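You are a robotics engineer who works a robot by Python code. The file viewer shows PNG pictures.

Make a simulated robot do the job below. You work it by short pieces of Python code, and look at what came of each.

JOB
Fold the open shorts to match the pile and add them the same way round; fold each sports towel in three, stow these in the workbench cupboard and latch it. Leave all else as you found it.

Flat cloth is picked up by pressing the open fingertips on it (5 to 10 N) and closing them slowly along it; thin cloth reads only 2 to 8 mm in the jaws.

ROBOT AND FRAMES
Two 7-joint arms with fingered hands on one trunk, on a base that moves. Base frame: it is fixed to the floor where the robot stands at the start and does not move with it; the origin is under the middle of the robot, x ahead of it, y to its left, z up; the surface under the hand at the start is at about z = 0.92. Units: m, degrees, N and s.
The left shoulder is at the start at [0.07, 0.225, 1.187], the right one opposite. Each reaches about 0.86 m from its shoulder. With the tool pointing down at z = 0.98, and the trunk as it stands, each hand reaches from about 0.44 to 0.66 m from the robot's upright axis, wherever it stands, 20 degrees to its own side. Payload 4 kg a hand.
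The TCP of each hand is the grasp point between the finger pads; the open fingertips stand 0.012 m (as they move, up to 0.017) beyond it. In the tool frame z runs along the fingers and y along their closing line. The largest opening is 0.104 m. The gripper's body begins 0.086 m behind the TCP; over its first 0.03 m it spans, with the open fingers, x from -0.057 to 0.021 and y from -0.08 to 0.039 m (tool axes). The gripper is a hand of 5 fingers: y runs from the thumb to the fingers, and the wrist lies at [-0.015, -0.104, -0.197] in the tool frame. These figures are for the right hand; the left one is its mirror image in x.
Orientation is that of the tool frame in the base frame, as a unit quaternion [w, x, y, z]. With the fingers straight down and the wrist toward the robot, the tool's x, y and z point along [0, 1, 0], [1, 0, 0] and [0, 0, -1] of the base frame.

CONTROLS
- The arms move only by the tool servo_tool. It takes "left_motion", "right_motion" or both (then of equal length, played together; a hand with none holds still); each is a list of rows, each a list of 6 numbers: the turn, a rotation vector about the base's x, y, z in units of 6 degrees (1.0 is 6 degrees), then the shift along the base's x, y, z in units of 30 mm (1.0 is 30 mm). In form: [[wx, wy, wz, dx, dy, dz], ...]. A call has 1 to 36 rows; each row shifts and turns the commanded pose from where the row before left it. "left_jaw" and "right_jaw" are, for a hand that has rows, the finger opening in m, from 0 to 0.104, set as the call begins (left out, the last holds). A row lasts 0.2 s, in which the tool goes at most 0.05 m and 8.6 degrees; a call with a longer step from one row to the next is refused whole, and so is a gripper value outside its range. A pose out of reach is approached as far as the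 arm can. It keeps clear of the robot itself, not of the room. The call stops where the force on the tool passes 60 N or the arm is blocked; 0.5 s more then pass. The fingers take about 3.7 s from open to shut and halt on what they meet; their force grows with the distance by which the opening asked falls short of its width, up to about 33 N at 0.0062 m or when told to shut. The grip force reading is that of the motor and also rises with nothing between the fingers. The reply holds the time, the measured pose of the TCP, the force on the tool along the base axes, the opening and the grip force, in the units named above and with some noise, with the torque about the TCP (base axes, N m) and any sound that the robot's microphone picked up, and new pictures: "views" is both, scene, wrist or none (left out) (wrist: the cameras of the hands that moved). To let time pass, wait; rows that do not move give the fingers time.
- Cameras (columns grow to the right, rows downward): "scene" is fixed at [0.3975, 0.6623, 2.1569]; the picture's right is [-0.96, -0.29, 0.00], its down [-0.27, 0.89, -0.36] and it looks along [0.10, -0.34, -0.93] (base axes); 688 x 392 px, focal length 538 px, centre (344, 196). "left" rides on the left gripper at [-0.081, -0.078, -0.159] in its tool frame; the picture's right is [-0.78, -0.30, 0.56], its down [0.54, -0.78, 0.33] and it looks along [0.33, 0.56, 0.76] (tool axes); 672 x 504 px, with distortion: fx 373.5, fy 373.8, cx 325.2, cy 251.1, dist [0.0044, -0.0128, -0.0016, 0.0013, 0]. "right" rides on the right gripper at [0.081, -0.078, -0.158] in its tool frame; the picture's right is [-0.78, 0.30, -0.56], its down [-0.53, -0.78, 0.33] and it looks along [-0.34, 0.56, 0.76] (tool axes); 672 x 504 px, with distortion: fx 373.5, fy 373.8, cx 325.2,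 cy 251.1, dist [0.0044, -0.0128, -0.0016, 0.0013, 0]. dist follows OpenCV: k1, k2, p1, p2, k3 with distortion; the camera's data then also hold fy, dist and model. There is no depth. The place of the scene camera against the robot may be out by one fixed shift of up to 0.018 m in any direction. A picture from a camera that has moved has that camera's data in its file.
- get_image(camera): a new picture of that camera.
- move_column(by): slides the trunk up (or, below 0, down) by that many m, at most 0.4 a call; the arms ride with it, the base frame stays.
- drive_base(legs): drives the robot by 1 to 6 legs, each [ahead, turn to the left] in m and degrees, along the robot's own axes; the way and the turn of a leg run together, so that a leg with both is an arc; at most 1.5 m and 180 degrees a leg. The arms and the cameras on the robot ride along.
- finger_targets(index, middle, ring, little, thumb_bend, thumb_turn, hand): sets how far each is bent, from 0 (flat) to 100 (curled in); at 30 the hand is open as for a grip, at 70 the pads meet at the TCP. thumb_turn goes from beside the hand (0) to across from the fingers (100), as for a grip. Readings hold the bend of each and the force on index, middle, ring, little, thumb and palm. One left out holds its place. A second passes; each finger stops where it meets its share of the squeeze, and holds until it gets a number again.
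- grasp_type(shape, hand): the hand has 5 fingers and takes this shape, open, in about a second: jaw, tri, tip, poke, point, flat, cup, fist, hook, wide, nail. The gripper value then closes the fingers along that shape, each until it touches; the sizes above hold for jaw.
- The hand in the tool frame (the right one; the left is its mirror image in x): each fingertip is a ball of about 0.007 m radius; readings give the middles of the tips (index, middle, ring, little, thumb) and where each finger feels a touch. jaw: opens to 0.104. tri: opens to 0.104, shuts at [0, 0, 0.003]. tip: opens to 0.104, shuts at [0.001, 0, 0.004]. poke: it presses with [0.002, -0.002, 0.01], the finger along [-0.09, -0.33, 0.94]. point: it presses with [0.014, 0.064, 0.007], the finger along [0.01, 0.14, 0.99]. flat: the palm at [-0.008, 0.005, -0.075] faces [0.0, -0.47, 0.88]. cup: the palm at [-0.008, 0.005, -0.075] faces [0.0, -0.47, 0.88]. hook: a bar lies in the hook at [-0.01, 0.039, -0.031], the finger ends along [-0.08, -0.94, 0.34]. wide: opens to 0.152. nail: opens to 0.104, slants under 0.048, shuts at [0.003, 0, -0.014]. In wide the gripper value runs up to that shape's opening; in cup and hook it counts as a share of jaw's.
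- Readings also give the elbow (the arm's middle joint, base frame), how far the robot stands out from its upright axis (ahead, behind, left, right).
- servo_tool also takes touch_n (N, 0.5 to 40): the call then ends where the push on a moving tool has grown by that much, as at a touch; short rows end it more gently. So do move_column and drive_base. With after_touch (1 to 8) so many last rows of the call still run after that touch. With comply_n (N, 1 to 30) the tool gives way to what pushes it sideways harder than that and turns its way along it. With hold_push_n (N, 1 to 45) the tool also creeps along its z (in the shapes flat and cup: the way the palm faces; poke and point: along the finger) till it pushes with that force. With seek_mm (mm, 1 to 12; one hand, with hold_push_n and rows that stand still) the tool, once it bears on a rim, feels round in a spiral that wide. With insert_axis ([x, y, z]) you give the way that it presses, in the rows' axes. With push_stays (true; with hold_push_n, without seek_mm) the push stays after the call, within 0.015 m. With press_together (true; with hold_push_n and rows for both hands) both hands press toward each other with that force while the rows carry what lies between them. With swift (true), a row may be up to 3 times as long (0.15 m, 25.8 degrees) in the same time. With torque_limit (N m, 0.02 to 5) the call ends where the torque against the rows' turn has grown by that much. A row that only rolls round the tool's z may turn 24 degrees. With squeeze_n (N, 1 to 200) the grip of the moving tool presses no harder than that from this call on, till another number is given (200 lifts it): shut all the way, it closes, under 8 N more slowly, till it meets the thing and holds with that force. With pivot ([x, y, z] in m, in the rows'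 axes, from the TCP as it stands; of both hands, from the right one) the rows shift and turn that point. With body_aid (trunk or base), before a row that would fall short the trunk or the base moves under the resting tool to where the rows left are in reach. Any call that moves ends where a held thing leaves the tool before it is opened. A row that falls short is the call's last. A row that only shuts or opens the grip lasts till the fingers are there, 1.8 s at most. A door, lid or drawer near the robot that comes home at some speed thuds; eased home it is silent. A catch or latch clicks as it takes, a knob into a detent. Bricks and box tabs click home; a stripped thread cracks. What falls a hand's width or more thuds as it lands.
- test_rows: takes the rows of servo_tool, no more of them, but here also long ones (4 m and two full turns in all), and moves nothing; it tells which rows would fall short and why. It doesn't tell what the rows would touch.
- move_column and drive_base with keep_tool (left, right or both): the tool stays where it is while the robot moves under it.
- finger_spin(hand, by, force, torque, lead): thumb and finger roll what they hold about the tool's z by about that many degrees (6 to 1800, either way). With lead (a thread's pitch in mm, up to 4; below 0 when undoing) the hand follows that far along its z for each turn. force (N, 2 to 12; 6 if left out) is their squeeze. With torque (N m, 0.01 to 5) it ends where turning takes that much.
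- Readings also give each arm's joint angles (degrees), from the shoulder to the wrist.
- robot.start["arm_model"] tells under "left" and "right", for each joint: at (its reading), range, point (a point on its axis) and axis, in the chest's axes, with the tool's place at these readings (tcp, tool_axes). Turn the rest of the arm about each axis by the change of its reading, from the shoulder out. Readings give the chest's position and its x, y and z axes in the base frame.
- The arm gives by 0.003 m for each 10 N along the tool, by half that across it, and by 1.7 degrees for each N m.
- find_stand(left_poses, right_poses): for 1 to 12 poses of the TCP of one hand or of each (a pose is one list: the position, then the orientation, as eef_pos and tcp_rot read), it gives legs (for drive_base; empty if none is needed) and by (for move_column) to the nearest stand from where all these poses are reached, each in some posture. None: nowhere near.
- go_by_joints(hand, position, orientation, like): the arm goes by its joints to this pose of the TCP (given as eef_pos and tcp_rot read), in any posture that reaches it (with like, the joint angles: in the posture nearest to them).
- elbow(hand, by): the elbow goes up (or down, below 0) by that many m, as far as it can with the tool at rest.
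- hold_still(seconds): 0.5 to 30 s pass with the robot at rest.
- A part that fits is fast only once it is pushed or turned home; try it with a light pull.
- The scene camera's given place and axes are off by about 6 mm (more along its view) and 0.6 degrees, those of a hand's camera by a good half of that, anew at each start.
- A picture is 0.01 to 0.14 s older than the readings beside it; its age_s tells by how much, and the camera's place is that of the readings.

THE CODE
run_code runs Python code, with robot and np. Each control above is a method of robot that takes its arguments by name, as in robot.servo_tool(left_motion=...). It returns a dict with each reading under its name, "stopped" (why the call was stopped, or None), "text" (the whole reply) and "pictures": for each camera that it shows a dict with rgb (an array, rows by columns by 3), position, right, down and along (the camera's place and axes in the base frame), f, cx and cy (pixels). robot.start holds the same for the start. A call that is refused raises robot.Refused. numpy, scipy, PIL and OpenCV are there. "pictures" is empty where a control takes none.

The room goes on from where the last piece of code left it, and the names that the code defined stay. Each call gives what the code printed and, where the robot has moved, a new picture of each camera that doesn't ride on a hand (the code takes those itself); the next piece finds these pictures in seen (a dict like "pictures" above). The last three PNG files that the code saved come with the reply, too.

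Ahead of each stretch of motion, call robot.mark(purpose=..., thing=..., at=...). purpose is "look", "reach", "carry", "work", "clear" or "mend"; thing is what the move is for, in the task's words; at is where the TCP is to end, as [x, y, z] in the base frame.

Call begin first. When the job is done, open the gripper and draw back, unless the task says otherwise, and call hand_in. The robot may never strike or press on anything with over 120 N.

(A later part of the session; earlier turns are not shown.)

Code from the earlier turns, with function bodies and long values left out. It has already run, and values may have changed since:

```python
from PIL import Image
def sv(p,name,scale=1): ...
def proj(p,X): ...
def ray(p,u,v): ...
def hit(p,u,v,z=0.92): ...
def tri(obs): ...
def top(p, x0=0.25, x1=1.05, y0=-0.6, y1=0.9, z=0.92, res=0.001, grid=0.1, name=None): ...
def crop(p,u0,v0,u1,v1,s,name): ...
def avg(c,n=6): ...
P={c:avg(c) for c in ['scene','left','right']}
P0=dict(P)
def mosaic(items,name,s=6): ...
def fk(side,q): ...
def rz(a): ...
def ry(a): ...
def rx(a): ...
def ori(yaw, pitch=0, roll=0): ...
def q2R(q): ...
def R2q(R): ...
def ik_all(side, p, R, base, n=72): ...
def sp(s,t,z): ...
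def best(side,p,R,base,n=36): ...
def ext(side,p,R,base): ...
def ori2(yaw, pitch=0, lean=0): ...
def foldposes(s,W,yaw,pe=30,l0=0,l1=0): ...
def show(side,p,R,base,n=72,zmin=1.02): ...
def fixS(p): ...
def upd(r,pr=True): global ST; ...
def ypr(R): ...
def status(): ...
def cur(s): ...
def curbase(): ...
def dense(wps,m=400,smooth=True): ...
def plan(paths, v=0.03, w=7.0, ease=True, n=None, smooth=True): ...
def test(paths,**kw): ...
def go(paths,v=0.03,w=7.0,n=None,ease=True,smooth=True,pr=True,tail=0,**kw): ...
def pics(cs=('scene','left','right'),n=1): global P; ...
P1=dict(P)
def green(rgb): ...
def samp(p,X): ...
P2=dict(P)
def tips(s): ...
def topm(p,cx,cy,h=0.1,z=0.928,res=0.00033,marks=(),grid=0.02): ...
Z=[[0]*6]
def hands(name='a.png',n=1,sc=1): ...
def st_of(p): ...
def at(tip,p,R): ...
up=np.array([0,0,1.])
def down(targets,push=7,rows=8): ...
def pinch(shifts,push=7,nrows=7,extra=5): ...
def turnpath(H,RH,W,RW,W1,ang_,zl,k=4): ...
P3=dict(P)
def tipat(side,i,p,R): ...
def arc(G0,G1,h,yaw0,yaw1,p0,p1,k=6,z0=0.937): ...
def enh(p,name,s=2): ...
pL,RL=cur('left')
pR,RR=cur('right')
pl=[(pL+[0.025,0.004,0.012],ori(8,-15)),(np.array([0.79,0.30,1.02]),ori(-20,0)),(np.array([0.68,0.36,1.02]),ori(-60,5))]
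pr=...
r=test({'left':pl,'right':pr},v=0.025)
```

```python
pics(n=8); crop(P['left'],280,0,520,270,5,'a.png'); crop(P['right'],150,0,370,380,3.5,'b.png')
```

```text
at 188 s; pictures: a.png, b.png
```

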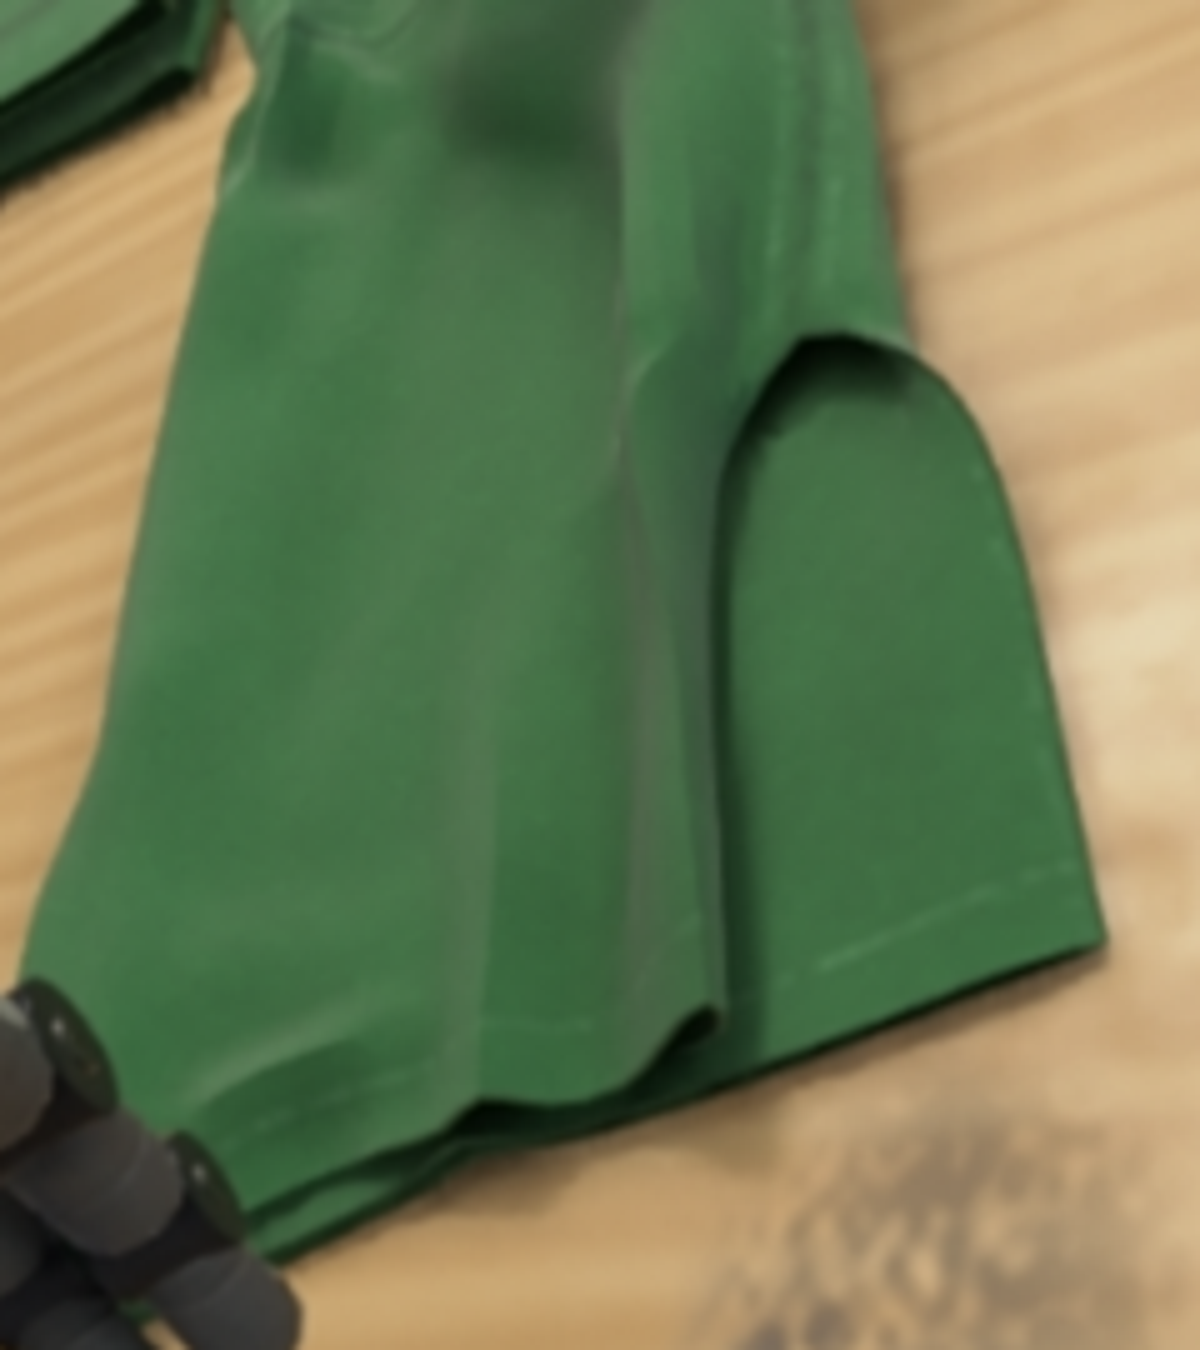

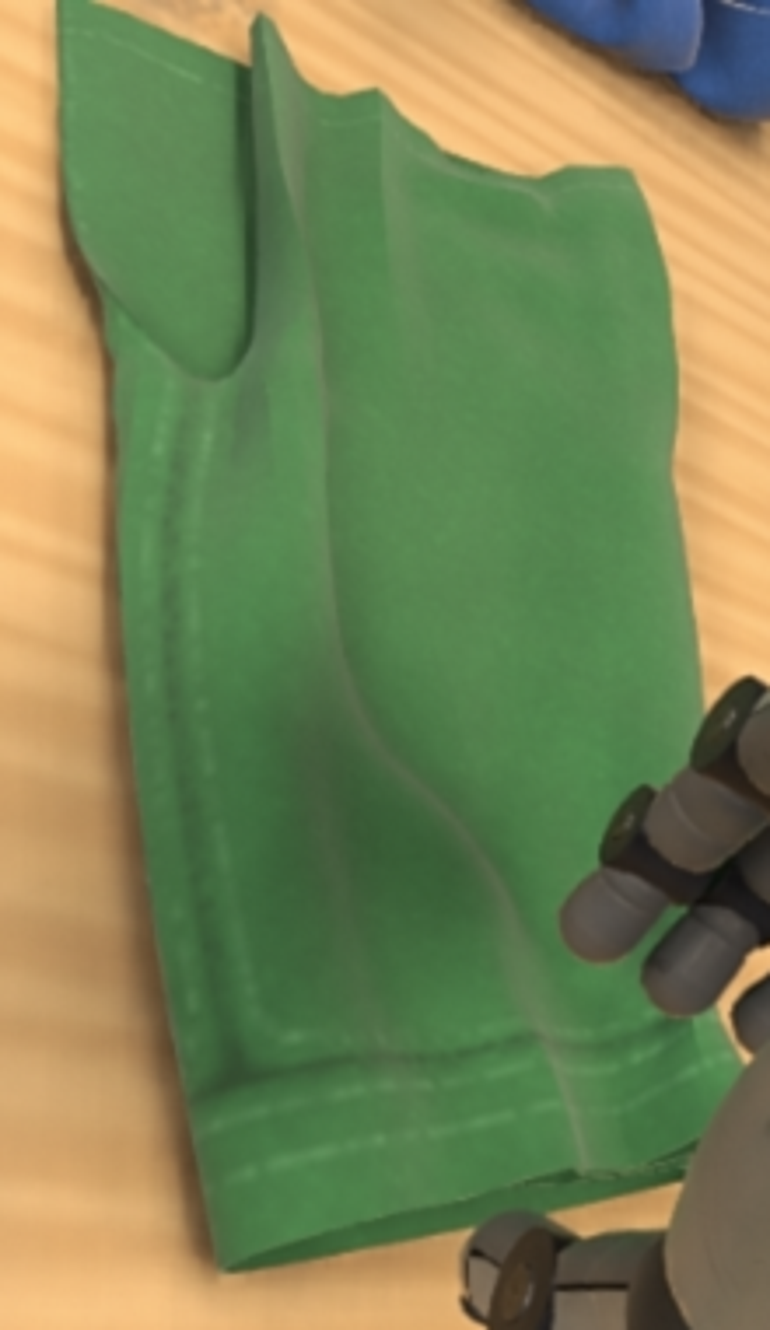

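```python
L=P['left'];Rr=P['right']
print('fin top',tri([(L,280+712/5,1005/5),(Rr,150+262/3.5,12/3.5)]))
print('ridge2',tri([(L,280+482/5,1100/5),(Rr,150+377/3.5,88/3.5)]))
print('crotch',tri([(L,280+830/5,332/5),(Rr,150+210/3.5,380/3.5)]))
print('low inner corner',hit(L,280+1105/5,942/5,0.924))
print('cams',L['position'],Rr['position'])
a=top(L,0.6,0.87,0.0,0.32,z=0.928,res=0.0004,grid=0.02); b=top(Rr,0.6,0.87,0.0,0.32,z=0.928,res=0.0004,grid=0.02)
Image.fromarray(np.hstack([a,b])).save('a.png')
g=L['rgb'].astype(np.float32); g=np.clip((g/255)**0.6*1.25,0,1)*255
Image.fromarray(g.astype(np.uint8)).crop((330,160,470,260)).resize((1400,1000),Image.BICUBIC).save('b.png')
```

```text
fin top (array([0.66906126, 0.25127928, 0.94736669]), [0.00033824029599444083, 0.00033824029599456546])
ridge2 (array([0.70924438, 0.25821411, 0.94243143]), [0.0009925276114169605, 0.000992527611417077])
crotch (array([0.66785906, 0.10742665, 0.93825567]), [0.004299970453121235, 0.004299970453120903])
low inner corner [0.62069086 0.2373346  0.924     ]
cams [0.5614 0.4004 1.1716] [ 0.6122 -0.1566  1.1807]
at 188 s; pictures: a.png, b.png
```

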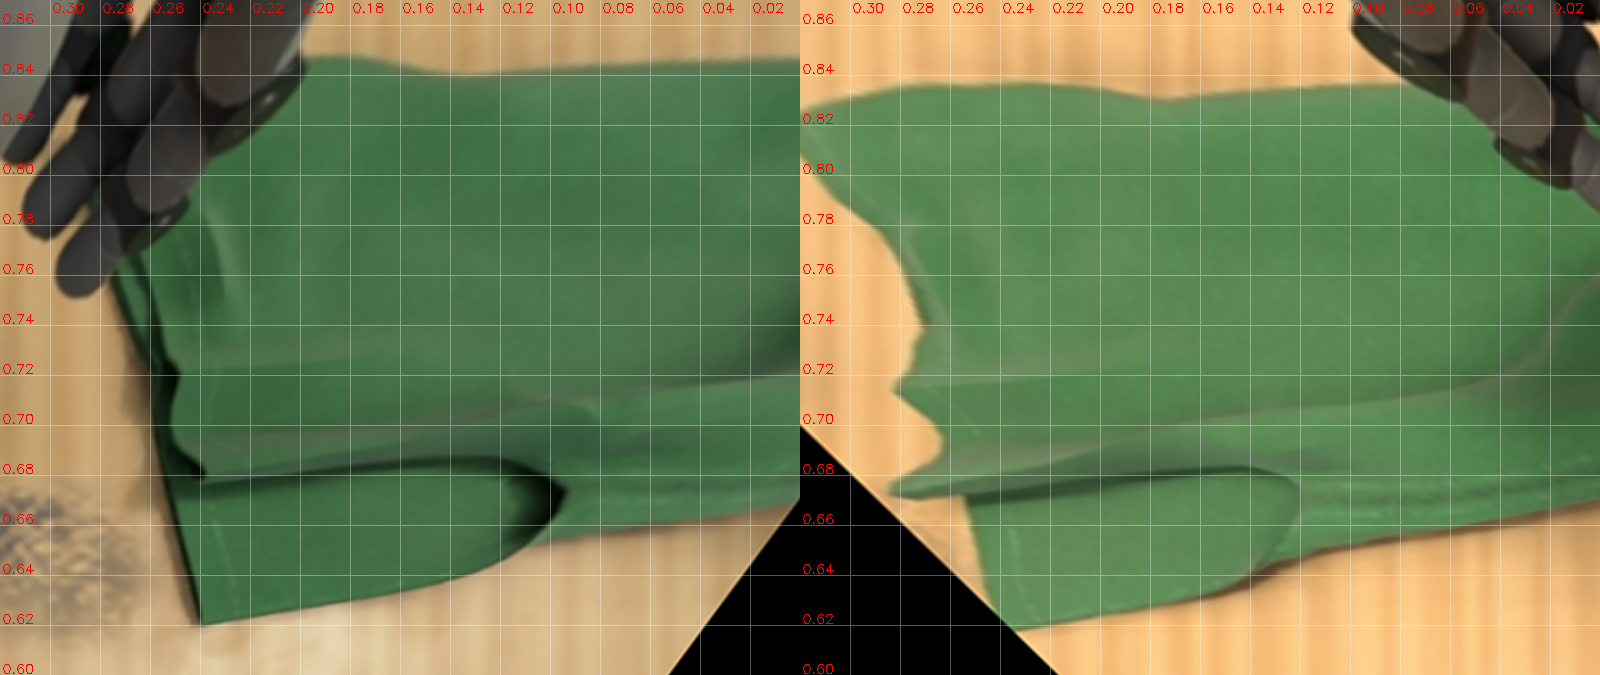

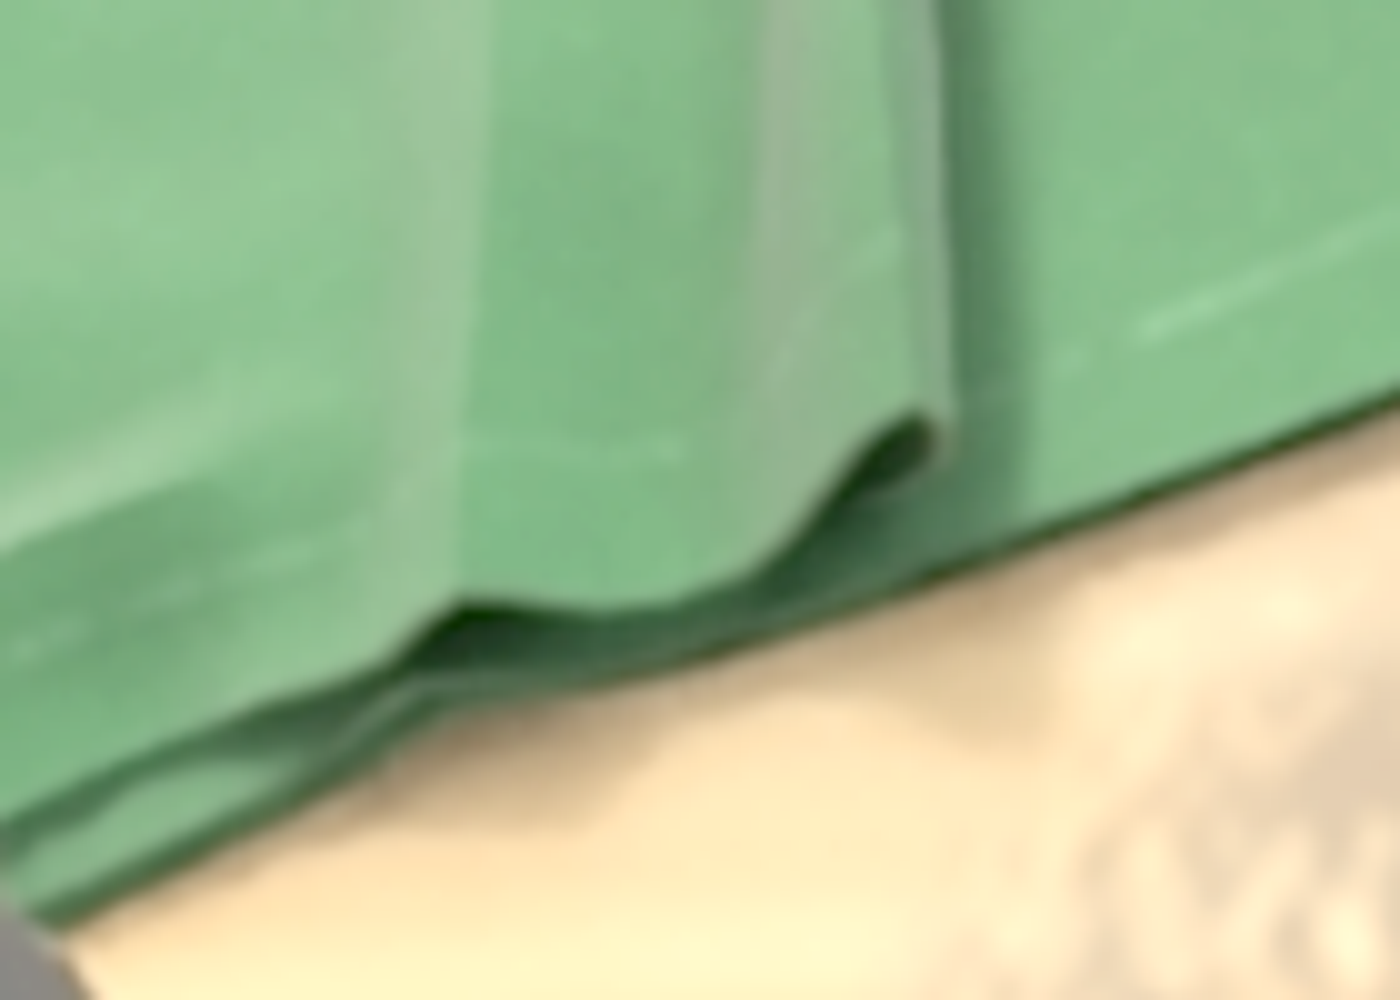

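```python
RLs=ori(8,30,0); dL=rz(8)@[1,0,0]; RRs=ori(60,-5,0)
th=np.array([0,-0.025,0.004])
a0=np.array([0.648,0.213,0.9335]); a1=a0+dL*0.036
pl=[(np.array([0.64,0.27,1.02]),ori(-25,18)),(a0-RLs@th+up*0.03,RLs),(a0-RLs@th,RLs)]
gR=np.array([0.80,0.135,0.939])
pr=[(np.array([0.77,0.04,1.02]),ori(65,0)),(gR+up*0.03,RRs),(gR,RRs)]
r=test({'left':pl,'right':pr},v=0.025)
if 'every row' in r['text']:
    robot.mark(purpose='mend',thing='shorts, upper leg inner seam',at=(a1-RLs@th).tolist())
    go({'left':pl,'right':pr},v=0.025,left_jaw=0.036,right_jaw=0.02,pr=False)
    upd(robot.servo_tool(right_motion=Z*6,hold_push_n=7,push_stays=True),False)
    go({'left':[(a1-RLs@th,RLs)]},v=0.008); print(tips('left'))
    hands()
```

```text
15 rows: every row is in reach
left fingertips at the last pose, as now bent (base frame): [[0.694, 0.213, 0.959], [0.692, 0.23, 0.959], [0.688, 0.246, 0.963], [0.681, 0.261, 0.974], [0.645, 0.212, 0.933]]
right fingertips at the last pose, as now bent (base frame): [[0.809, 0.161, 0.933], [0.824, 0.153, 0.933], [0.839, 0.145, 0.936], [0.853, 0.14, 0.948], [0.786, 0.111, 0.939]]
t 194.6 stopped: None base [0.1134, 0.0436, 3.8] chest z 1.1851
  left [0.7036, 0.2209, 0.9495] z=[ 0.5   0.07 -0.86] y=[0.86 0.12 0.5 ] F [-2.0, 0.2, -1.8] open 0.034 gf 0.1 ff [0.0, 0.1, 0.0, 0.0, 0.0, 0.1] q [72, 43, -91, 117, 4, -78, 91] elb [0.4, 0.497, 1.104]
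  right [0.8, 0.1348, 0.9372] z=[-0.04 -0.07 -1.  ] y=[ 0.5   0.86 -0.08] F [-1.5, -1.2, 6.5] open 0.0201 gf 0.1 ff [0.1, 0.0, 0.1, 0.1, 0.0, 0.1] q [80, 0, -74, 40, 82, -62, -21] elb [0.524, -0.139, 1.135]
[[0.7278 0.2187 0.9584]
 [0.726  0.2353 0.9586]
 [0.7223 0.2518 0.9624]
 [0.7159 0.2653 0.9737]
 [0.6837 0.2182 0.9345]]
at 195 s; pictures: scene, a.png
```

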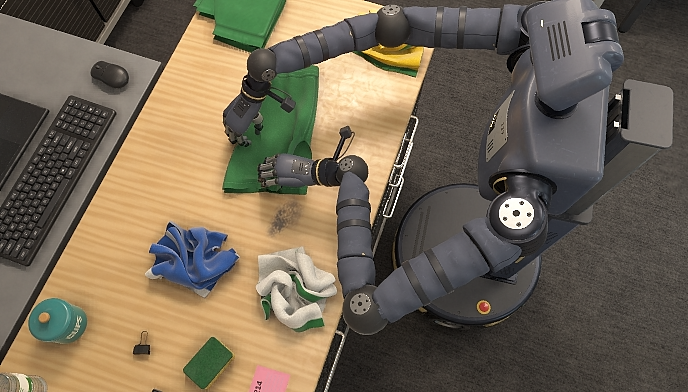

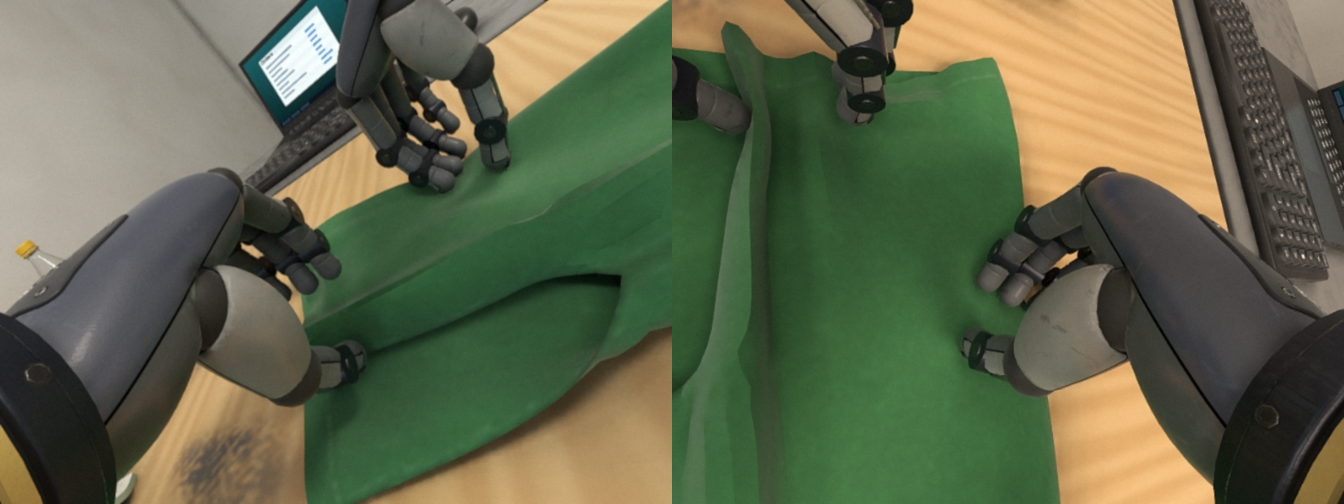

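```python
pL,RL=cur('left')
RLs=ori(-78,33,0); dL=rz(-78)@[1,0,0]
th=np.array([0,-0.042,0.004])
a0=np.array([0.679,0.272,0.9335])
pl=[(pL+[-0.02,0,0.004],RL),(pL+[-0.03,0.02,0.05],ori(-15,30)),(a0-RLs@th+[0,0.005,0.03],ori(-65,33)),(a0-RLs@th,RLs)]
r=test({'left':pl},v=0.025)
if 'every row' in r['text']:
    go({'left':pl},v=0.025,left_jaw=0.07); print(tips('left'))
    hands(n=3); crop(P['left'],280,250,480,450,5,'b.png')
```

```text
16 rows: every row is in reach
left fingertips at the last pose, as now bent (base frame): [[0.685, 0.216, 0.97], [0.701, 0.219, 0.97], [0.718, 0.224, 0.974], [0.73, 0.232, 0.985], [0.682, 0.259, 0.943]]
t 198.3 stopped: None base [0.1135, 0.0436, 3.8] chest z 1.1855
  left [0.6847, 0.2392, 0.9594] z=[ 0.12 -0.53 -0.84] y=[ 0.17 -0.82  0.54] F [-0.4, 0.7, 0.4] open 0.0703 gf 0.2 ff [0.0, 0.1, 0.1, 0.0, 0.1, 0.1] q [102, 44, -132, 77, 15, 52, 66] elb [0.399, 0.509, 1.221]
  right [0.7997, 0.1344, 0.9377] z=[-0.04 -0.07 -1.  ] y=[ 0.5   0.86 -0.08] F [-0.2, -1.5, 6.7] open 0.0191 gf 0.1 ff [0.0, 0.0, 0.1, 0.0, 0.0, 0.1] q [80, 0, -74, 40, 82, -62, -22] elb [0.524, -0.139, 1.135]
[[0.6861 0.2002 0.9787]
 [0.703  0.2045 0.9788]
 [0.7195 0.2109 0.9827]
 [0.7316 0.2186 0.9944]
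 [0.6774 0.273  0.9329]]
at 198 s; pictures: scene, a.png, b.png
```

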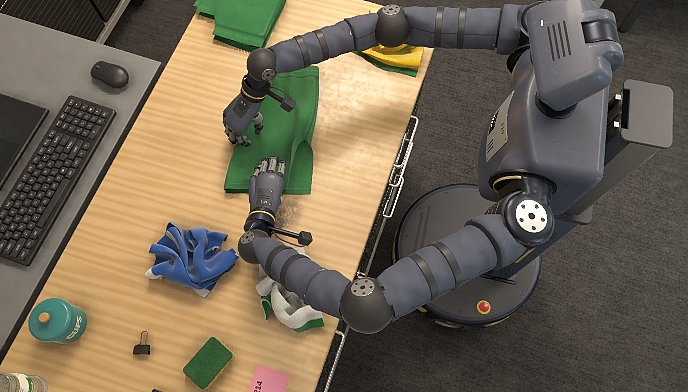

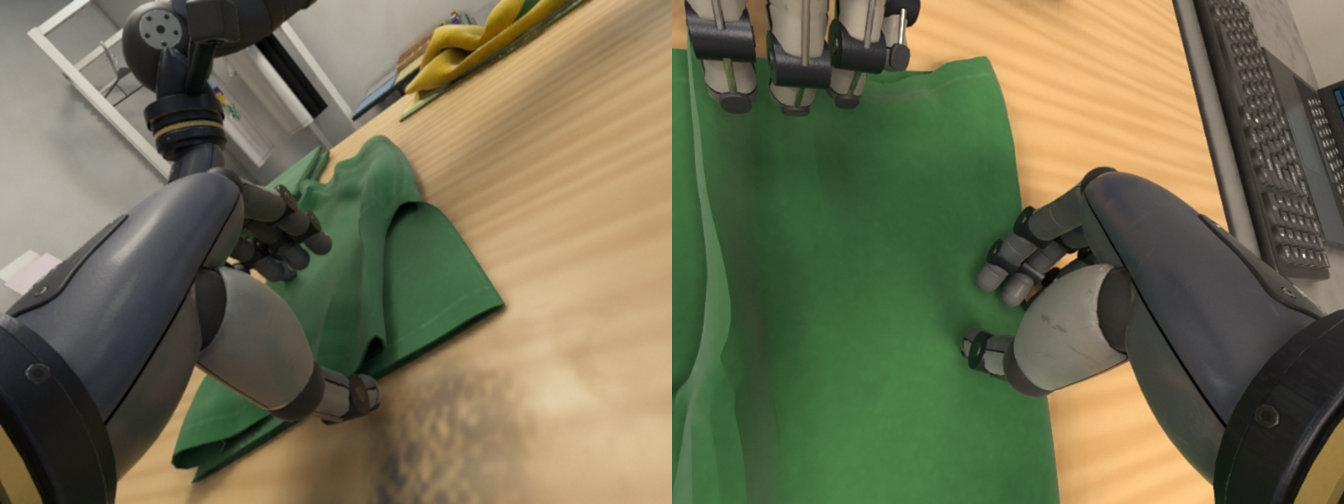

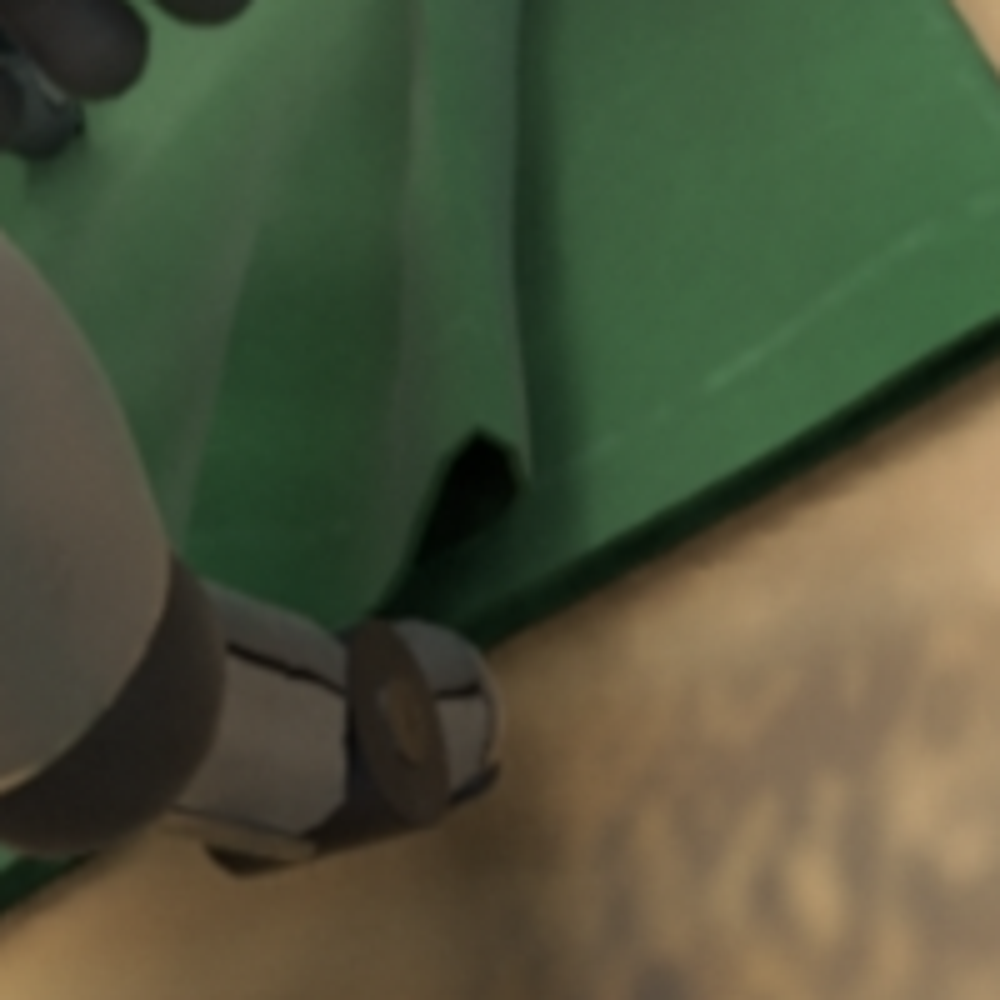

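```python
def hity(p,u,v,y): d=ray(p,u,v); return p['position']+d*(y-p['position'][1])/d[1]
L=P['left']
for uv in [(375.5,336.5),(384,345),(374,350),(364,361),(378,372)]: print(uv,hity(L,*uv,0.251).round(4))
print(proj(L,tips('left')[4]))
```

```text
(375.5, 336.5) [0.6617 0.251  0.9483]
(384, 345) [0.6615 0.251  0.9417]
(374, 350) [0.668  0.251  0.9409]
(364, 361) [0.6775 0.251  0.9364]
(378, 372) [0.676  0.251  0.9264]
[362.2809048  404.02131401]
at 198 s; pictures: none, as the robot has not moved
```

```python
ALL=[]
for PP in (P0,P1,P2,P3,P):
    for c in ('left','right'): 
        if not any(PP[c] is q for _,q in ALL): ALL.append((c,PP[c]))
def pics(cs=('scene','left','right'),n=1):
    global P
    P=dict(P)
    for c in cs:
        p=avg(c,n); P[c]=fixS(p) if c=='scene' else p
        if c!='scene' and not any(c==c2 and np.linalg.norm(q['position']-p['position'])<0.01 for c2,q in ALL): ALL.append((c,p))
    return P
pL,RL=cur('left')
pl=[tipat('left',4,[0.673,0.262,0.938],RL),tipat('left',4,[0.677,0.236,0.936],RL)]
go({'left':pl},v=0.008); print(tips('left')[4])
hands(n=2); crop(P['left'],280,250,480,450,5,'b.png')
```

```text
t 201.4 stopped: None base [0.1134, 0.0436, 3.8] chest z 1.1868
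  left [0.6861, 0.2023, 0.9626] z=[ 0.12 -0.53 -0.84] y=[ 0.17 -0.82  0.54] F [-1.2, 1.7, 1.1] open 0.0703 gf 0.0 ff [0.0, 0.0, 0.0, 0.0, 0.0, 0.0] q [98, 44, -124, 80, 9, 47, 71] elb [0.404, 0.505, 1.209]
  right [0.8002, 0.1344, 0.9367] z=[-0.04 -0.07 -1.  ] y=[ 0.5   0.86 -0.08] F [-0.1, -1.3, 7.3] open 0.0211 gf 0.1 ff [0.1, 0.1, 0.0, 0.0, 0.0, 0.0] q [80, 0, -74, 39, 82, -62, -22] elb [0.524, -0.138, 1.135]
[0.6788 0.2361 0.9361]
at 201 s; pictures: scene, a.png, b.png
```

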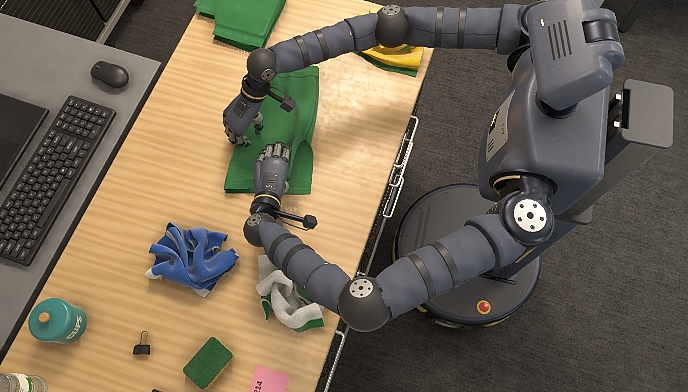

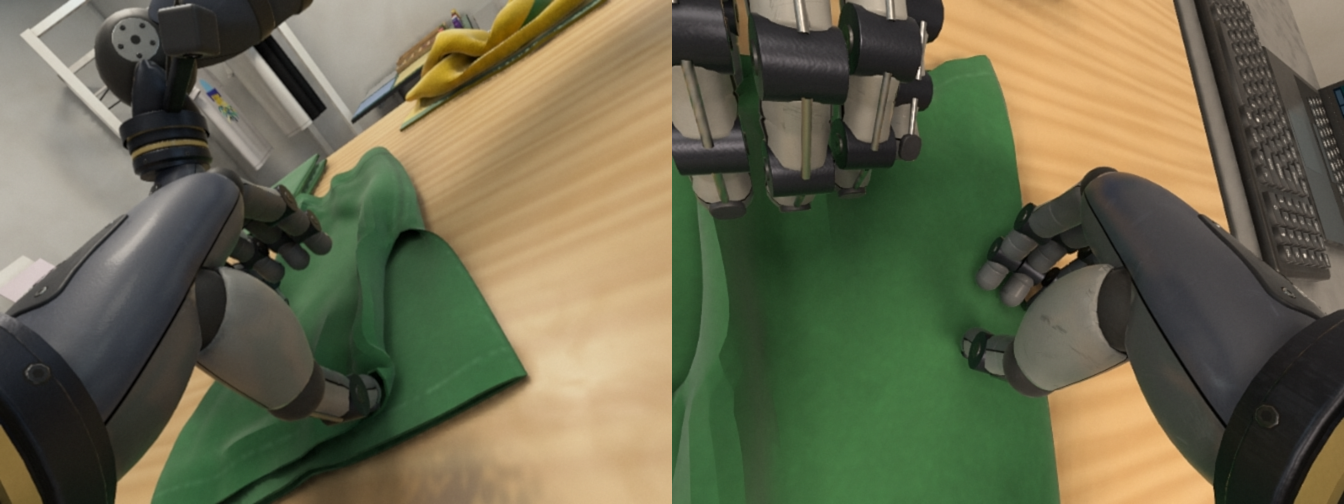

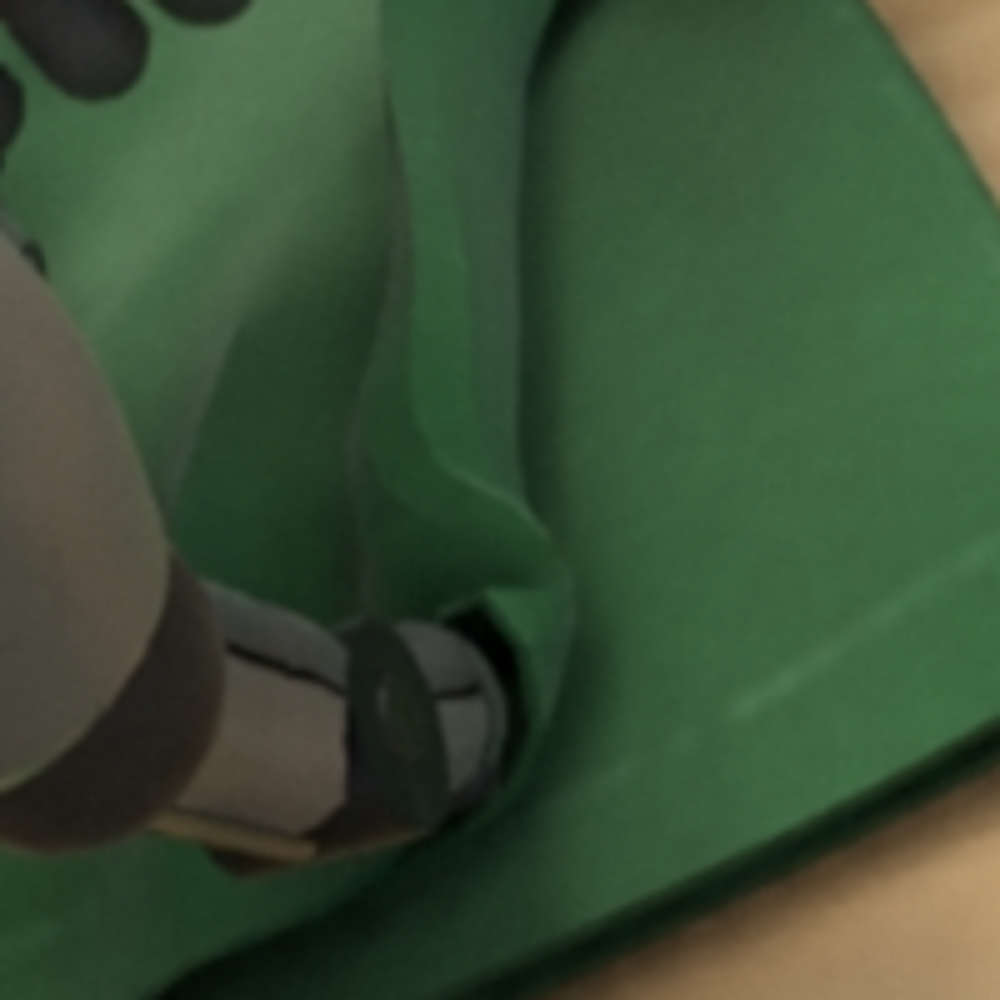

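```python
pL,RL=cur('left')
go({'left':[(pL+[-0.048,-0.010,-0.002],RL)]},v=0.007); print(tips('left')[4])
hands(n=2); top(P['scene'],0.55,0.9,-0.2,0.35,z=0.93,res=0.0005,grid=0.05,name='b.png');
```

```text
t 203.9 stopped: None base [0.1135, 0.0436, 3.8] chest z 1.1868
  left [0.6375, 0.1926, 0.9605] z=[ 0.12 -0.53 -0.84] y=[ 0.17 -0.82  0.54] F [0.6, -0.2, 2.3] open 0.0703 gf 0.0 ff [0.0, 0.1, 0.0, 0.1, 0.0, 0.0] q [100, 50, -125, 93, 8, 39, 70] elb [0.376, 0.53, 1.213]
  right [0.8001, 0.1345, 0.9373] z=[-0.04 -0.07 -1.  ] y=[ 0.5   0.86 -0.08] F [-0.1, -1.6, 7.9] open 0.0195 gf 0.2 ff [0.1, 0.0, 0.0, 0.0, 0.0, 0.0] q [80, 0, -74, 39, 82, -62, -22] elb [0.524, -0.138, 1.135]
[0.6302 0.2264 0.934 ]
at 204 s; pictures: scene, a.png, b.png
```

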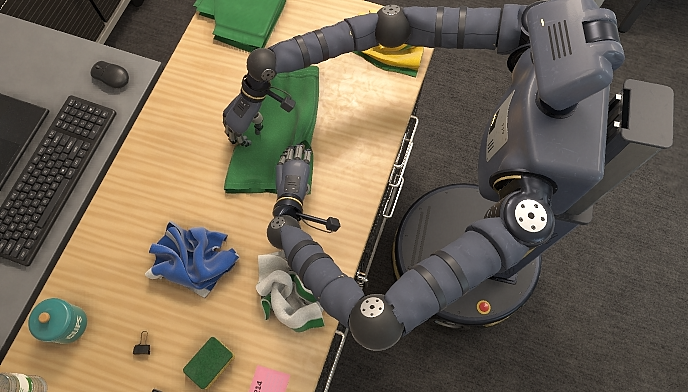

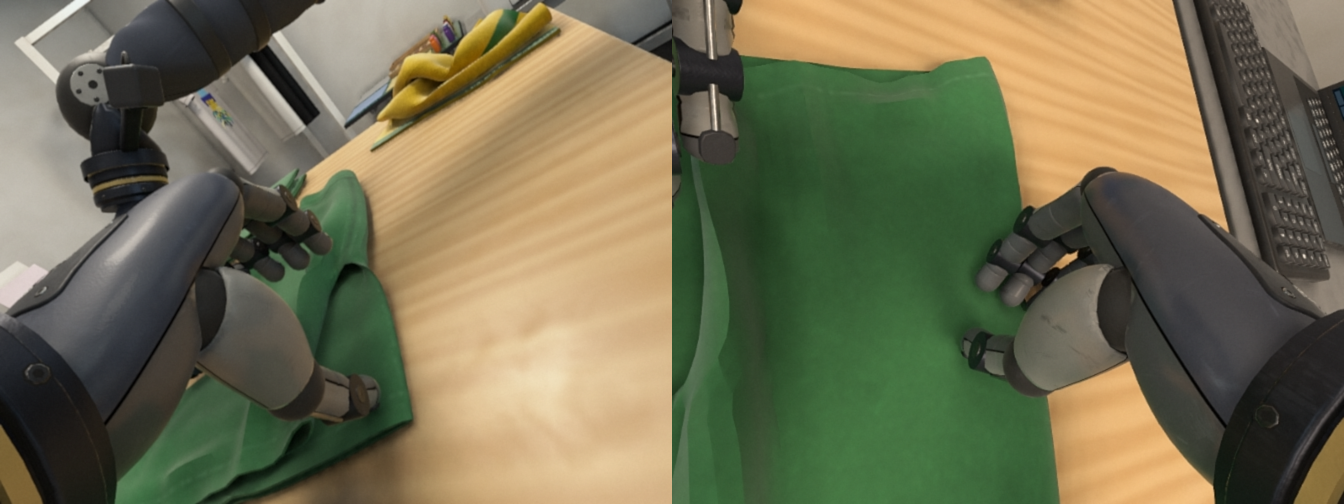

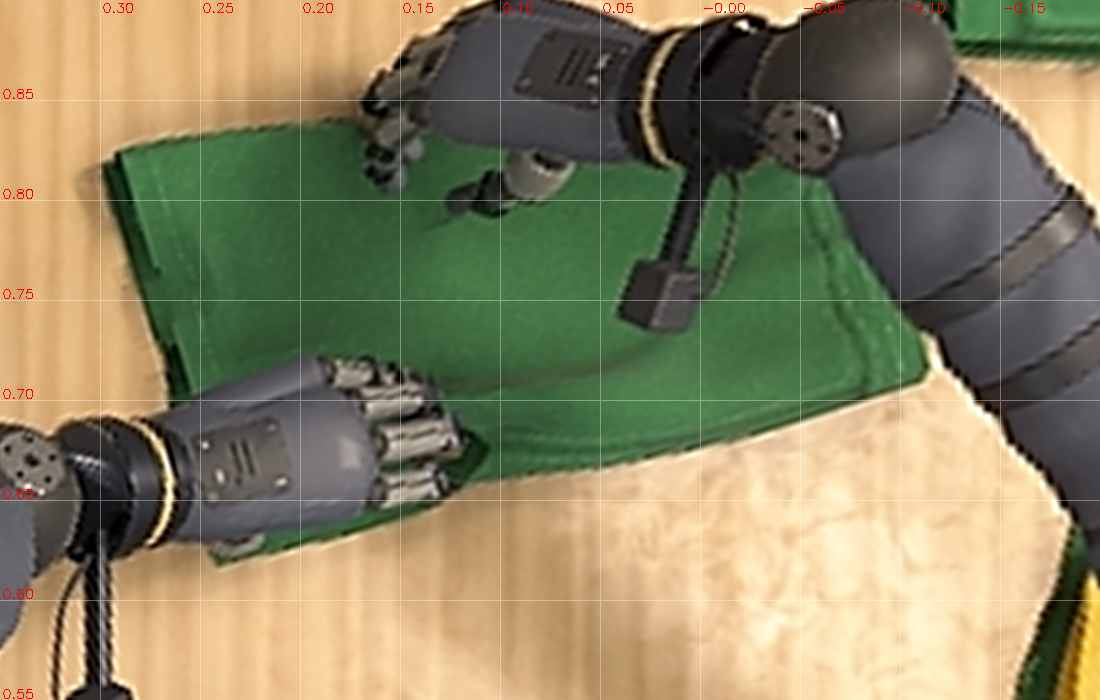

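```python
def rel(x,y,z,yaw=0,pitch=0,roll=0,base=None):
    b=base or curbase(); p=rz(b[2])@[x,y,0]+[b[0],b[1],z]; return p,ori(yaw+b[2],pitch,roll)
pL,RL=cur('left'); pR,RR=cur('right')
robot.mark(purpose='clear',thing='shorts',at=rel(0.46,-0.25,1.13,25)[0].tolist())
pl=[(pL+[0,0.003,0.03],ori(-78,25)),(np.array([0.68,0.17,1.04]),ori(-66,5))]
pr=[(pR+[0,0,0.05],RR),rel(0.46,-0.25,1.13,25)]
r=test({'left':pl,'right':pr},v=0.035)
if 'every row' in r['text']:
    go({'left':pl,'right':pr},v=0.035,left_jaw=0.05,right_jaw=0.055)
    robot.mark(purpose='reach',thing='shorts, waistband',at=[0.76,-0.075,0.94])
    upd(robot.drive_base(legs=[[0,-12]]))
    RLf=ori(-74,0,0)
    r=test({'left':[(np.array([0.76,-0.075,1.0]),RLf)]})
    if 'every row' in r['text']:
        go({'left':[(np.array([0.76,-0.075,1.0]),RLf)]})
        hands(n=2); top(P['scene'],0.55,0.9,-0.2,0.35,z=0.93,res=0.0005,grid=0.05,name='b.png');
        Image.fromarray(topm(P['left'],0.76,-0.06,z=0.94,marks=tips('left'))).save('c.png')
```

```text
16 rows: every row is in reach
left fingertips at the last pose, as now bent (base frame): [[0.691, 0.129, 1.04], [0.707, 0.136, 1.04], [0.722, 0.143, 1.044], [0.735, 0.148, 1.057], [0.662, 0.209, 1.033]]
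right fingertips at the last pose, as now bent (base frame): [[0.601, -0.162, 1.122], [0.609, -0.177, 1.122], [0.619, -0.191, 1.125], [0.628, -0.204, 1.138], [0.573, -0.184, 1.123]]
t 208.0 stopped: None base [0.1135, 0.0436, 3.8] chest z 1.1865
  left [0.6797, 0.1697, 1.0401] z=[ 0.03 -0.09 -1.  ] y=[ 0.4  -0.91  0.09] F [-1.6, 1.1, -1.0] open 0.0498 gf 0.0 ff [0.0, 0.0, 0.1, 0.0, 0.0, 0.1] q [121, 34, -130, 91, -32, 36, 134] elb [0.406, 0.462, 1.321]
  right [0.5893, -0.1758, 1.1257] z=[-0.   -0.01 -1.  ] y=[ 0.88  0.48 -0.01] F [0.1, -0.6, 2.7] open 0.0554 gf 0.1 ff [0.0, 0.1, 0.1, 0.0, 0.0, 0.0] q [89, 70, -61, 123, 88, -82, 28] elb [0.347, -0.472, 1.195]
t 209.3 stopped: None base [0.1135, 0.0426, -8.3] chest z 1.1865
  left [0.6937, 0.0511, 1.0393] z=[ 0.01 -0.09 -1.  ] y=[ 0.2  -0.97  0.09] F [0.0, 0.7, 0.1] open 0.0498 gf 0.0 ff [0.0, 0.0, 0.0, 0.1, 0.0, 0.0] q [121, 35, -130, 91, -33, 36, 134] elb [0.486, 0.393, 1.32]
  right [0.5338, -0.2686, 1.1262] z=[-0. -0. -1.] y=[ 0.96  0.29 -0.  ] F [-1.2, -2.5, 1.0] open 0.0554 gf 0.1 ff [0.0, 0.0, 0.0, 0.0, 0.0, 0.0] q [89, 70, -61, 123, 88, -82, 28] elb [0.235, -0.509, 1.195]
7 rows: every row is in reach
left fingertips at the last pose, as now bent (base frame): [[0.763, -0.108, 0.996], [0.779, -0.103, 0.996], [0.796, -0.099, 1.0], [0.81, -0.096, 1.012], [0.751, -0.044, 0.997]]
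t 211.3 stopped: None base [0.1135, 0.0426, -8.3] chest z 1.1857
  left [0.7595, -0.0753, 0.9999] z=[ 0. -0. -1.] y=[ 0.28 -0.96  0.  ] F [-1.5, 2.4, 0.5] open 0.0498 gf 0.0 ff [0.0, 0.0, 0.1, 0.1, 0.0, 0.0] q [108, 9, -126, 60, -34, 41, 142] elb [0.534, 0.244, 1.277]
  right [0.5335, -0.2692, 1.126] z=[-0. -0. -1.] y=[ 0.96  0.29 -0.  ] F [-0.1, -2.3, 0.9] open 0.0554 gf 0.0 ff [0.0, 0.0, 0.0, 0.1, 0.1, 0.0] q [89, 70, -61, 123, 88, -82, 28] elb [0.236, -0.509, 1.194]
at 211 s; pictures: scene, a.png, b.png, c.png
```

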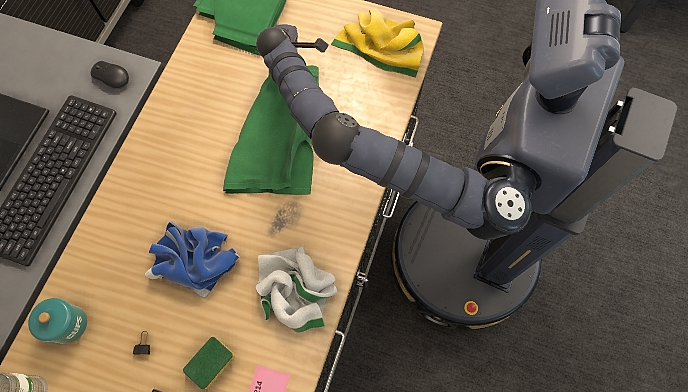

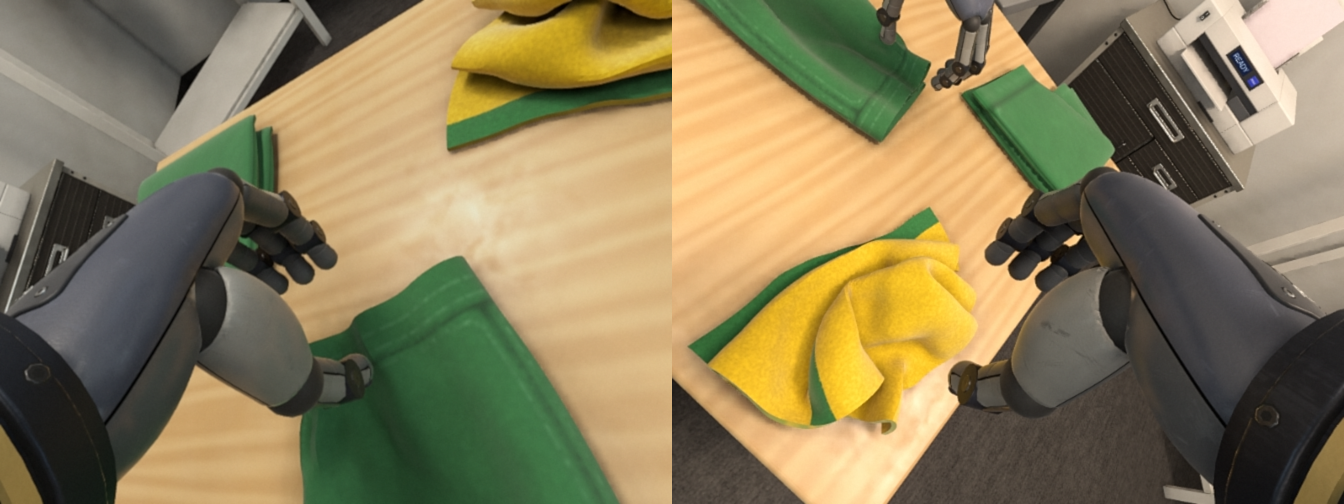

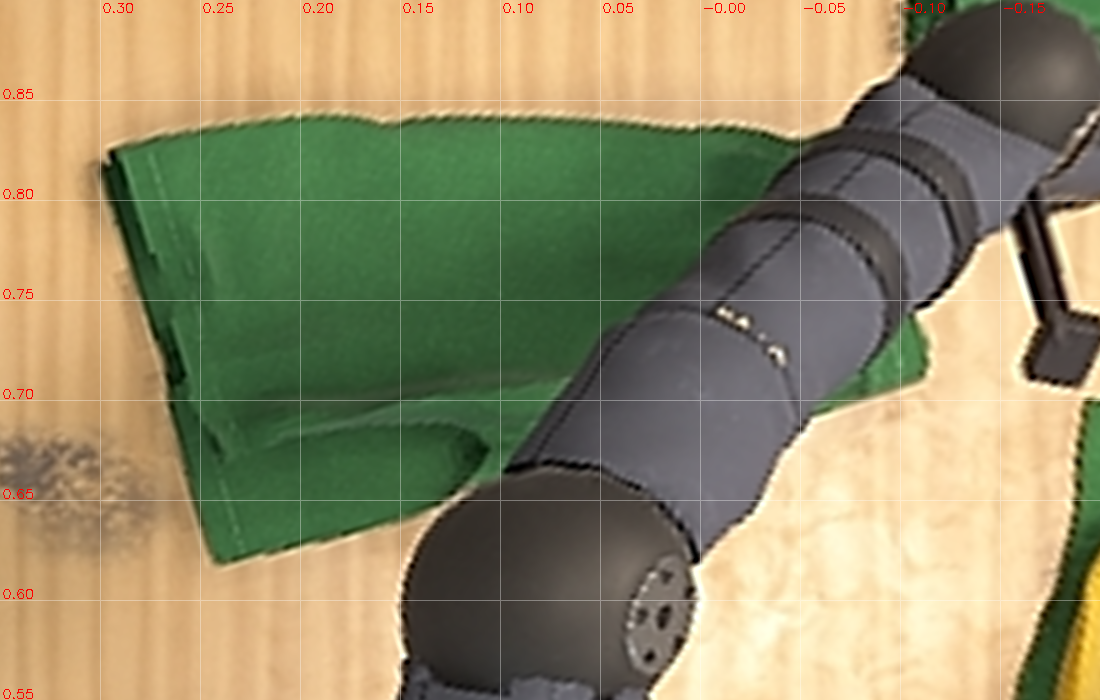

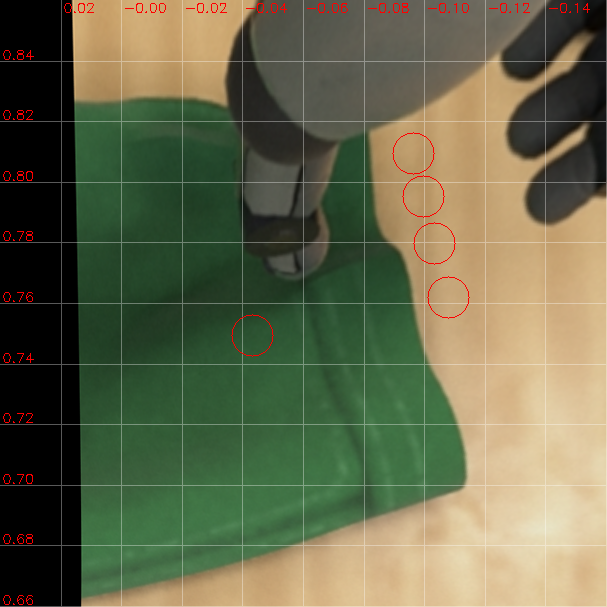

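```python
Pf=dict(P)
RLf=ori(-74,-2,0); dL=rz(-74)@[1,0,0]
go({'left':[(np.array([0.763,-0.0745,0.94]),RLf)]},v=0.018,pr=False)
upd(robot.servo_tool(left_motion=Z*8,hold_push_n=8)); print(tips('left'))
robot.mark(purpose='work',thing='shorts, fold the waist over the legs',at=[0.675,0.25,0.965])
pinch({'left':(-dL*0.022)[:2]},push=8,nrows=8,extra=4)
pL,RL=cur('left'); GL=pL.copy()
go({'left':[(pL-dL*0.004+up*0.025,ori(-74,0)),(pL-dL*0.025+up*0.06,ori(-74,3))]},v=0.015)
hands(n=2)
```

```text
t 214.8 stopped: None base [0.1135, 0.0426, -8.3] chest z 1.1861
  left [0.7627, -0.0746, 0.9329] z=[-0.01  0.03 -1.  ] y=[ 0.28 -0.96 -0.03] F [-0.5, -0.6, 7.0] open 0.0498 gf 0.1 ff [0.0, 0.1, 0.0, 0.0, 0.0, 0.0] q [100, 7, -124, 56, -39, 40, 141] elb [0.543, 0.232, 1.232]
  right [0.5327, -0.2693, 1.1261] z=[-0. -0. -1.] y=[ 0.96  0.29 -0.  ] F [-0.3, -2.3, 1.4] open 0.0554 gf 0.1 ff [0.0, 0.1, 0.0, 0.0, 0.0, 0.0] q [89, 70, -61, 123, 88, -82, 28] elb [0.235, -0.509, 1.194]
[[ 0.765  -0.1072  0.9274]
 [ 0.7827 -0.1025  0.9277]
 [ 0.7985 -0.099   0.9318]
 [ 0.8128 -0.0962  0.9434]
 [ 0.7524 -0.0425  0.9312]]
t 217.7 stopped: None base [0.1135, 0.0426, -8.2] chest z 1.186
  left [0.7569, -0.0537, 0.9338] z=[-0.    0.03 -1.  ] y=[ 0.28 -0.96 -0.03] F [-0.8, -0.6, 8.5] open 0.0 gf 33.3 ff [0.0, 0.1, 0.0, 0.1, 0.0, 0.1] q [102, 11, -125, 61, -40, 38, 141] elb [0.543, 0.255, 1.24]
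  right [0.5324, -0.2689, 1.1264] z=[-0. -0. -1.] y=[ 0.96  0.29 -0.  ] F [-0.2, -2.3, 1.2] open 0.0554 gf 0.0 ff [0.0, 0.1, 0.0, 0.1, 0.0, 0.1] q [89, 70, -61, 123, 88, -82, 28] elb [0.236, -0.509, 1.194]
t 219.6 stopped: None base [0.1135, 0.0426, -8.3] chest z 1.186
  left [0.7495, -0.03, 0.9894] z=[ 0.   -0.05 -1.  ] y=[ 0.28 -0.96  0.04] F [0.0, -0.1, -0.4] open 0.0 gf 33.5 ff [0.0, 0.0, 0.0, 0.0, 0.0, 0.1] q [108, 19, -123, 70, -38, 37, 141] elb [0.533, 0.302, 1.272]
  right [0.5336, -0.2692, 1.1259] z=[-0.01 -0.   -1.  ] y=[ 0.96  0.29 -0.01] F [0.0, -1.7, 1.2] open 0.0554 gf 0.0 ff [0.1, 0.0, 0.0, 0.0, 0.0, 0.1] q [89, 70, -61, 123, 88, -82, 28] elb [0.236, -0.509, 1.194]
at 220 s; pictures: scene, a.png
```

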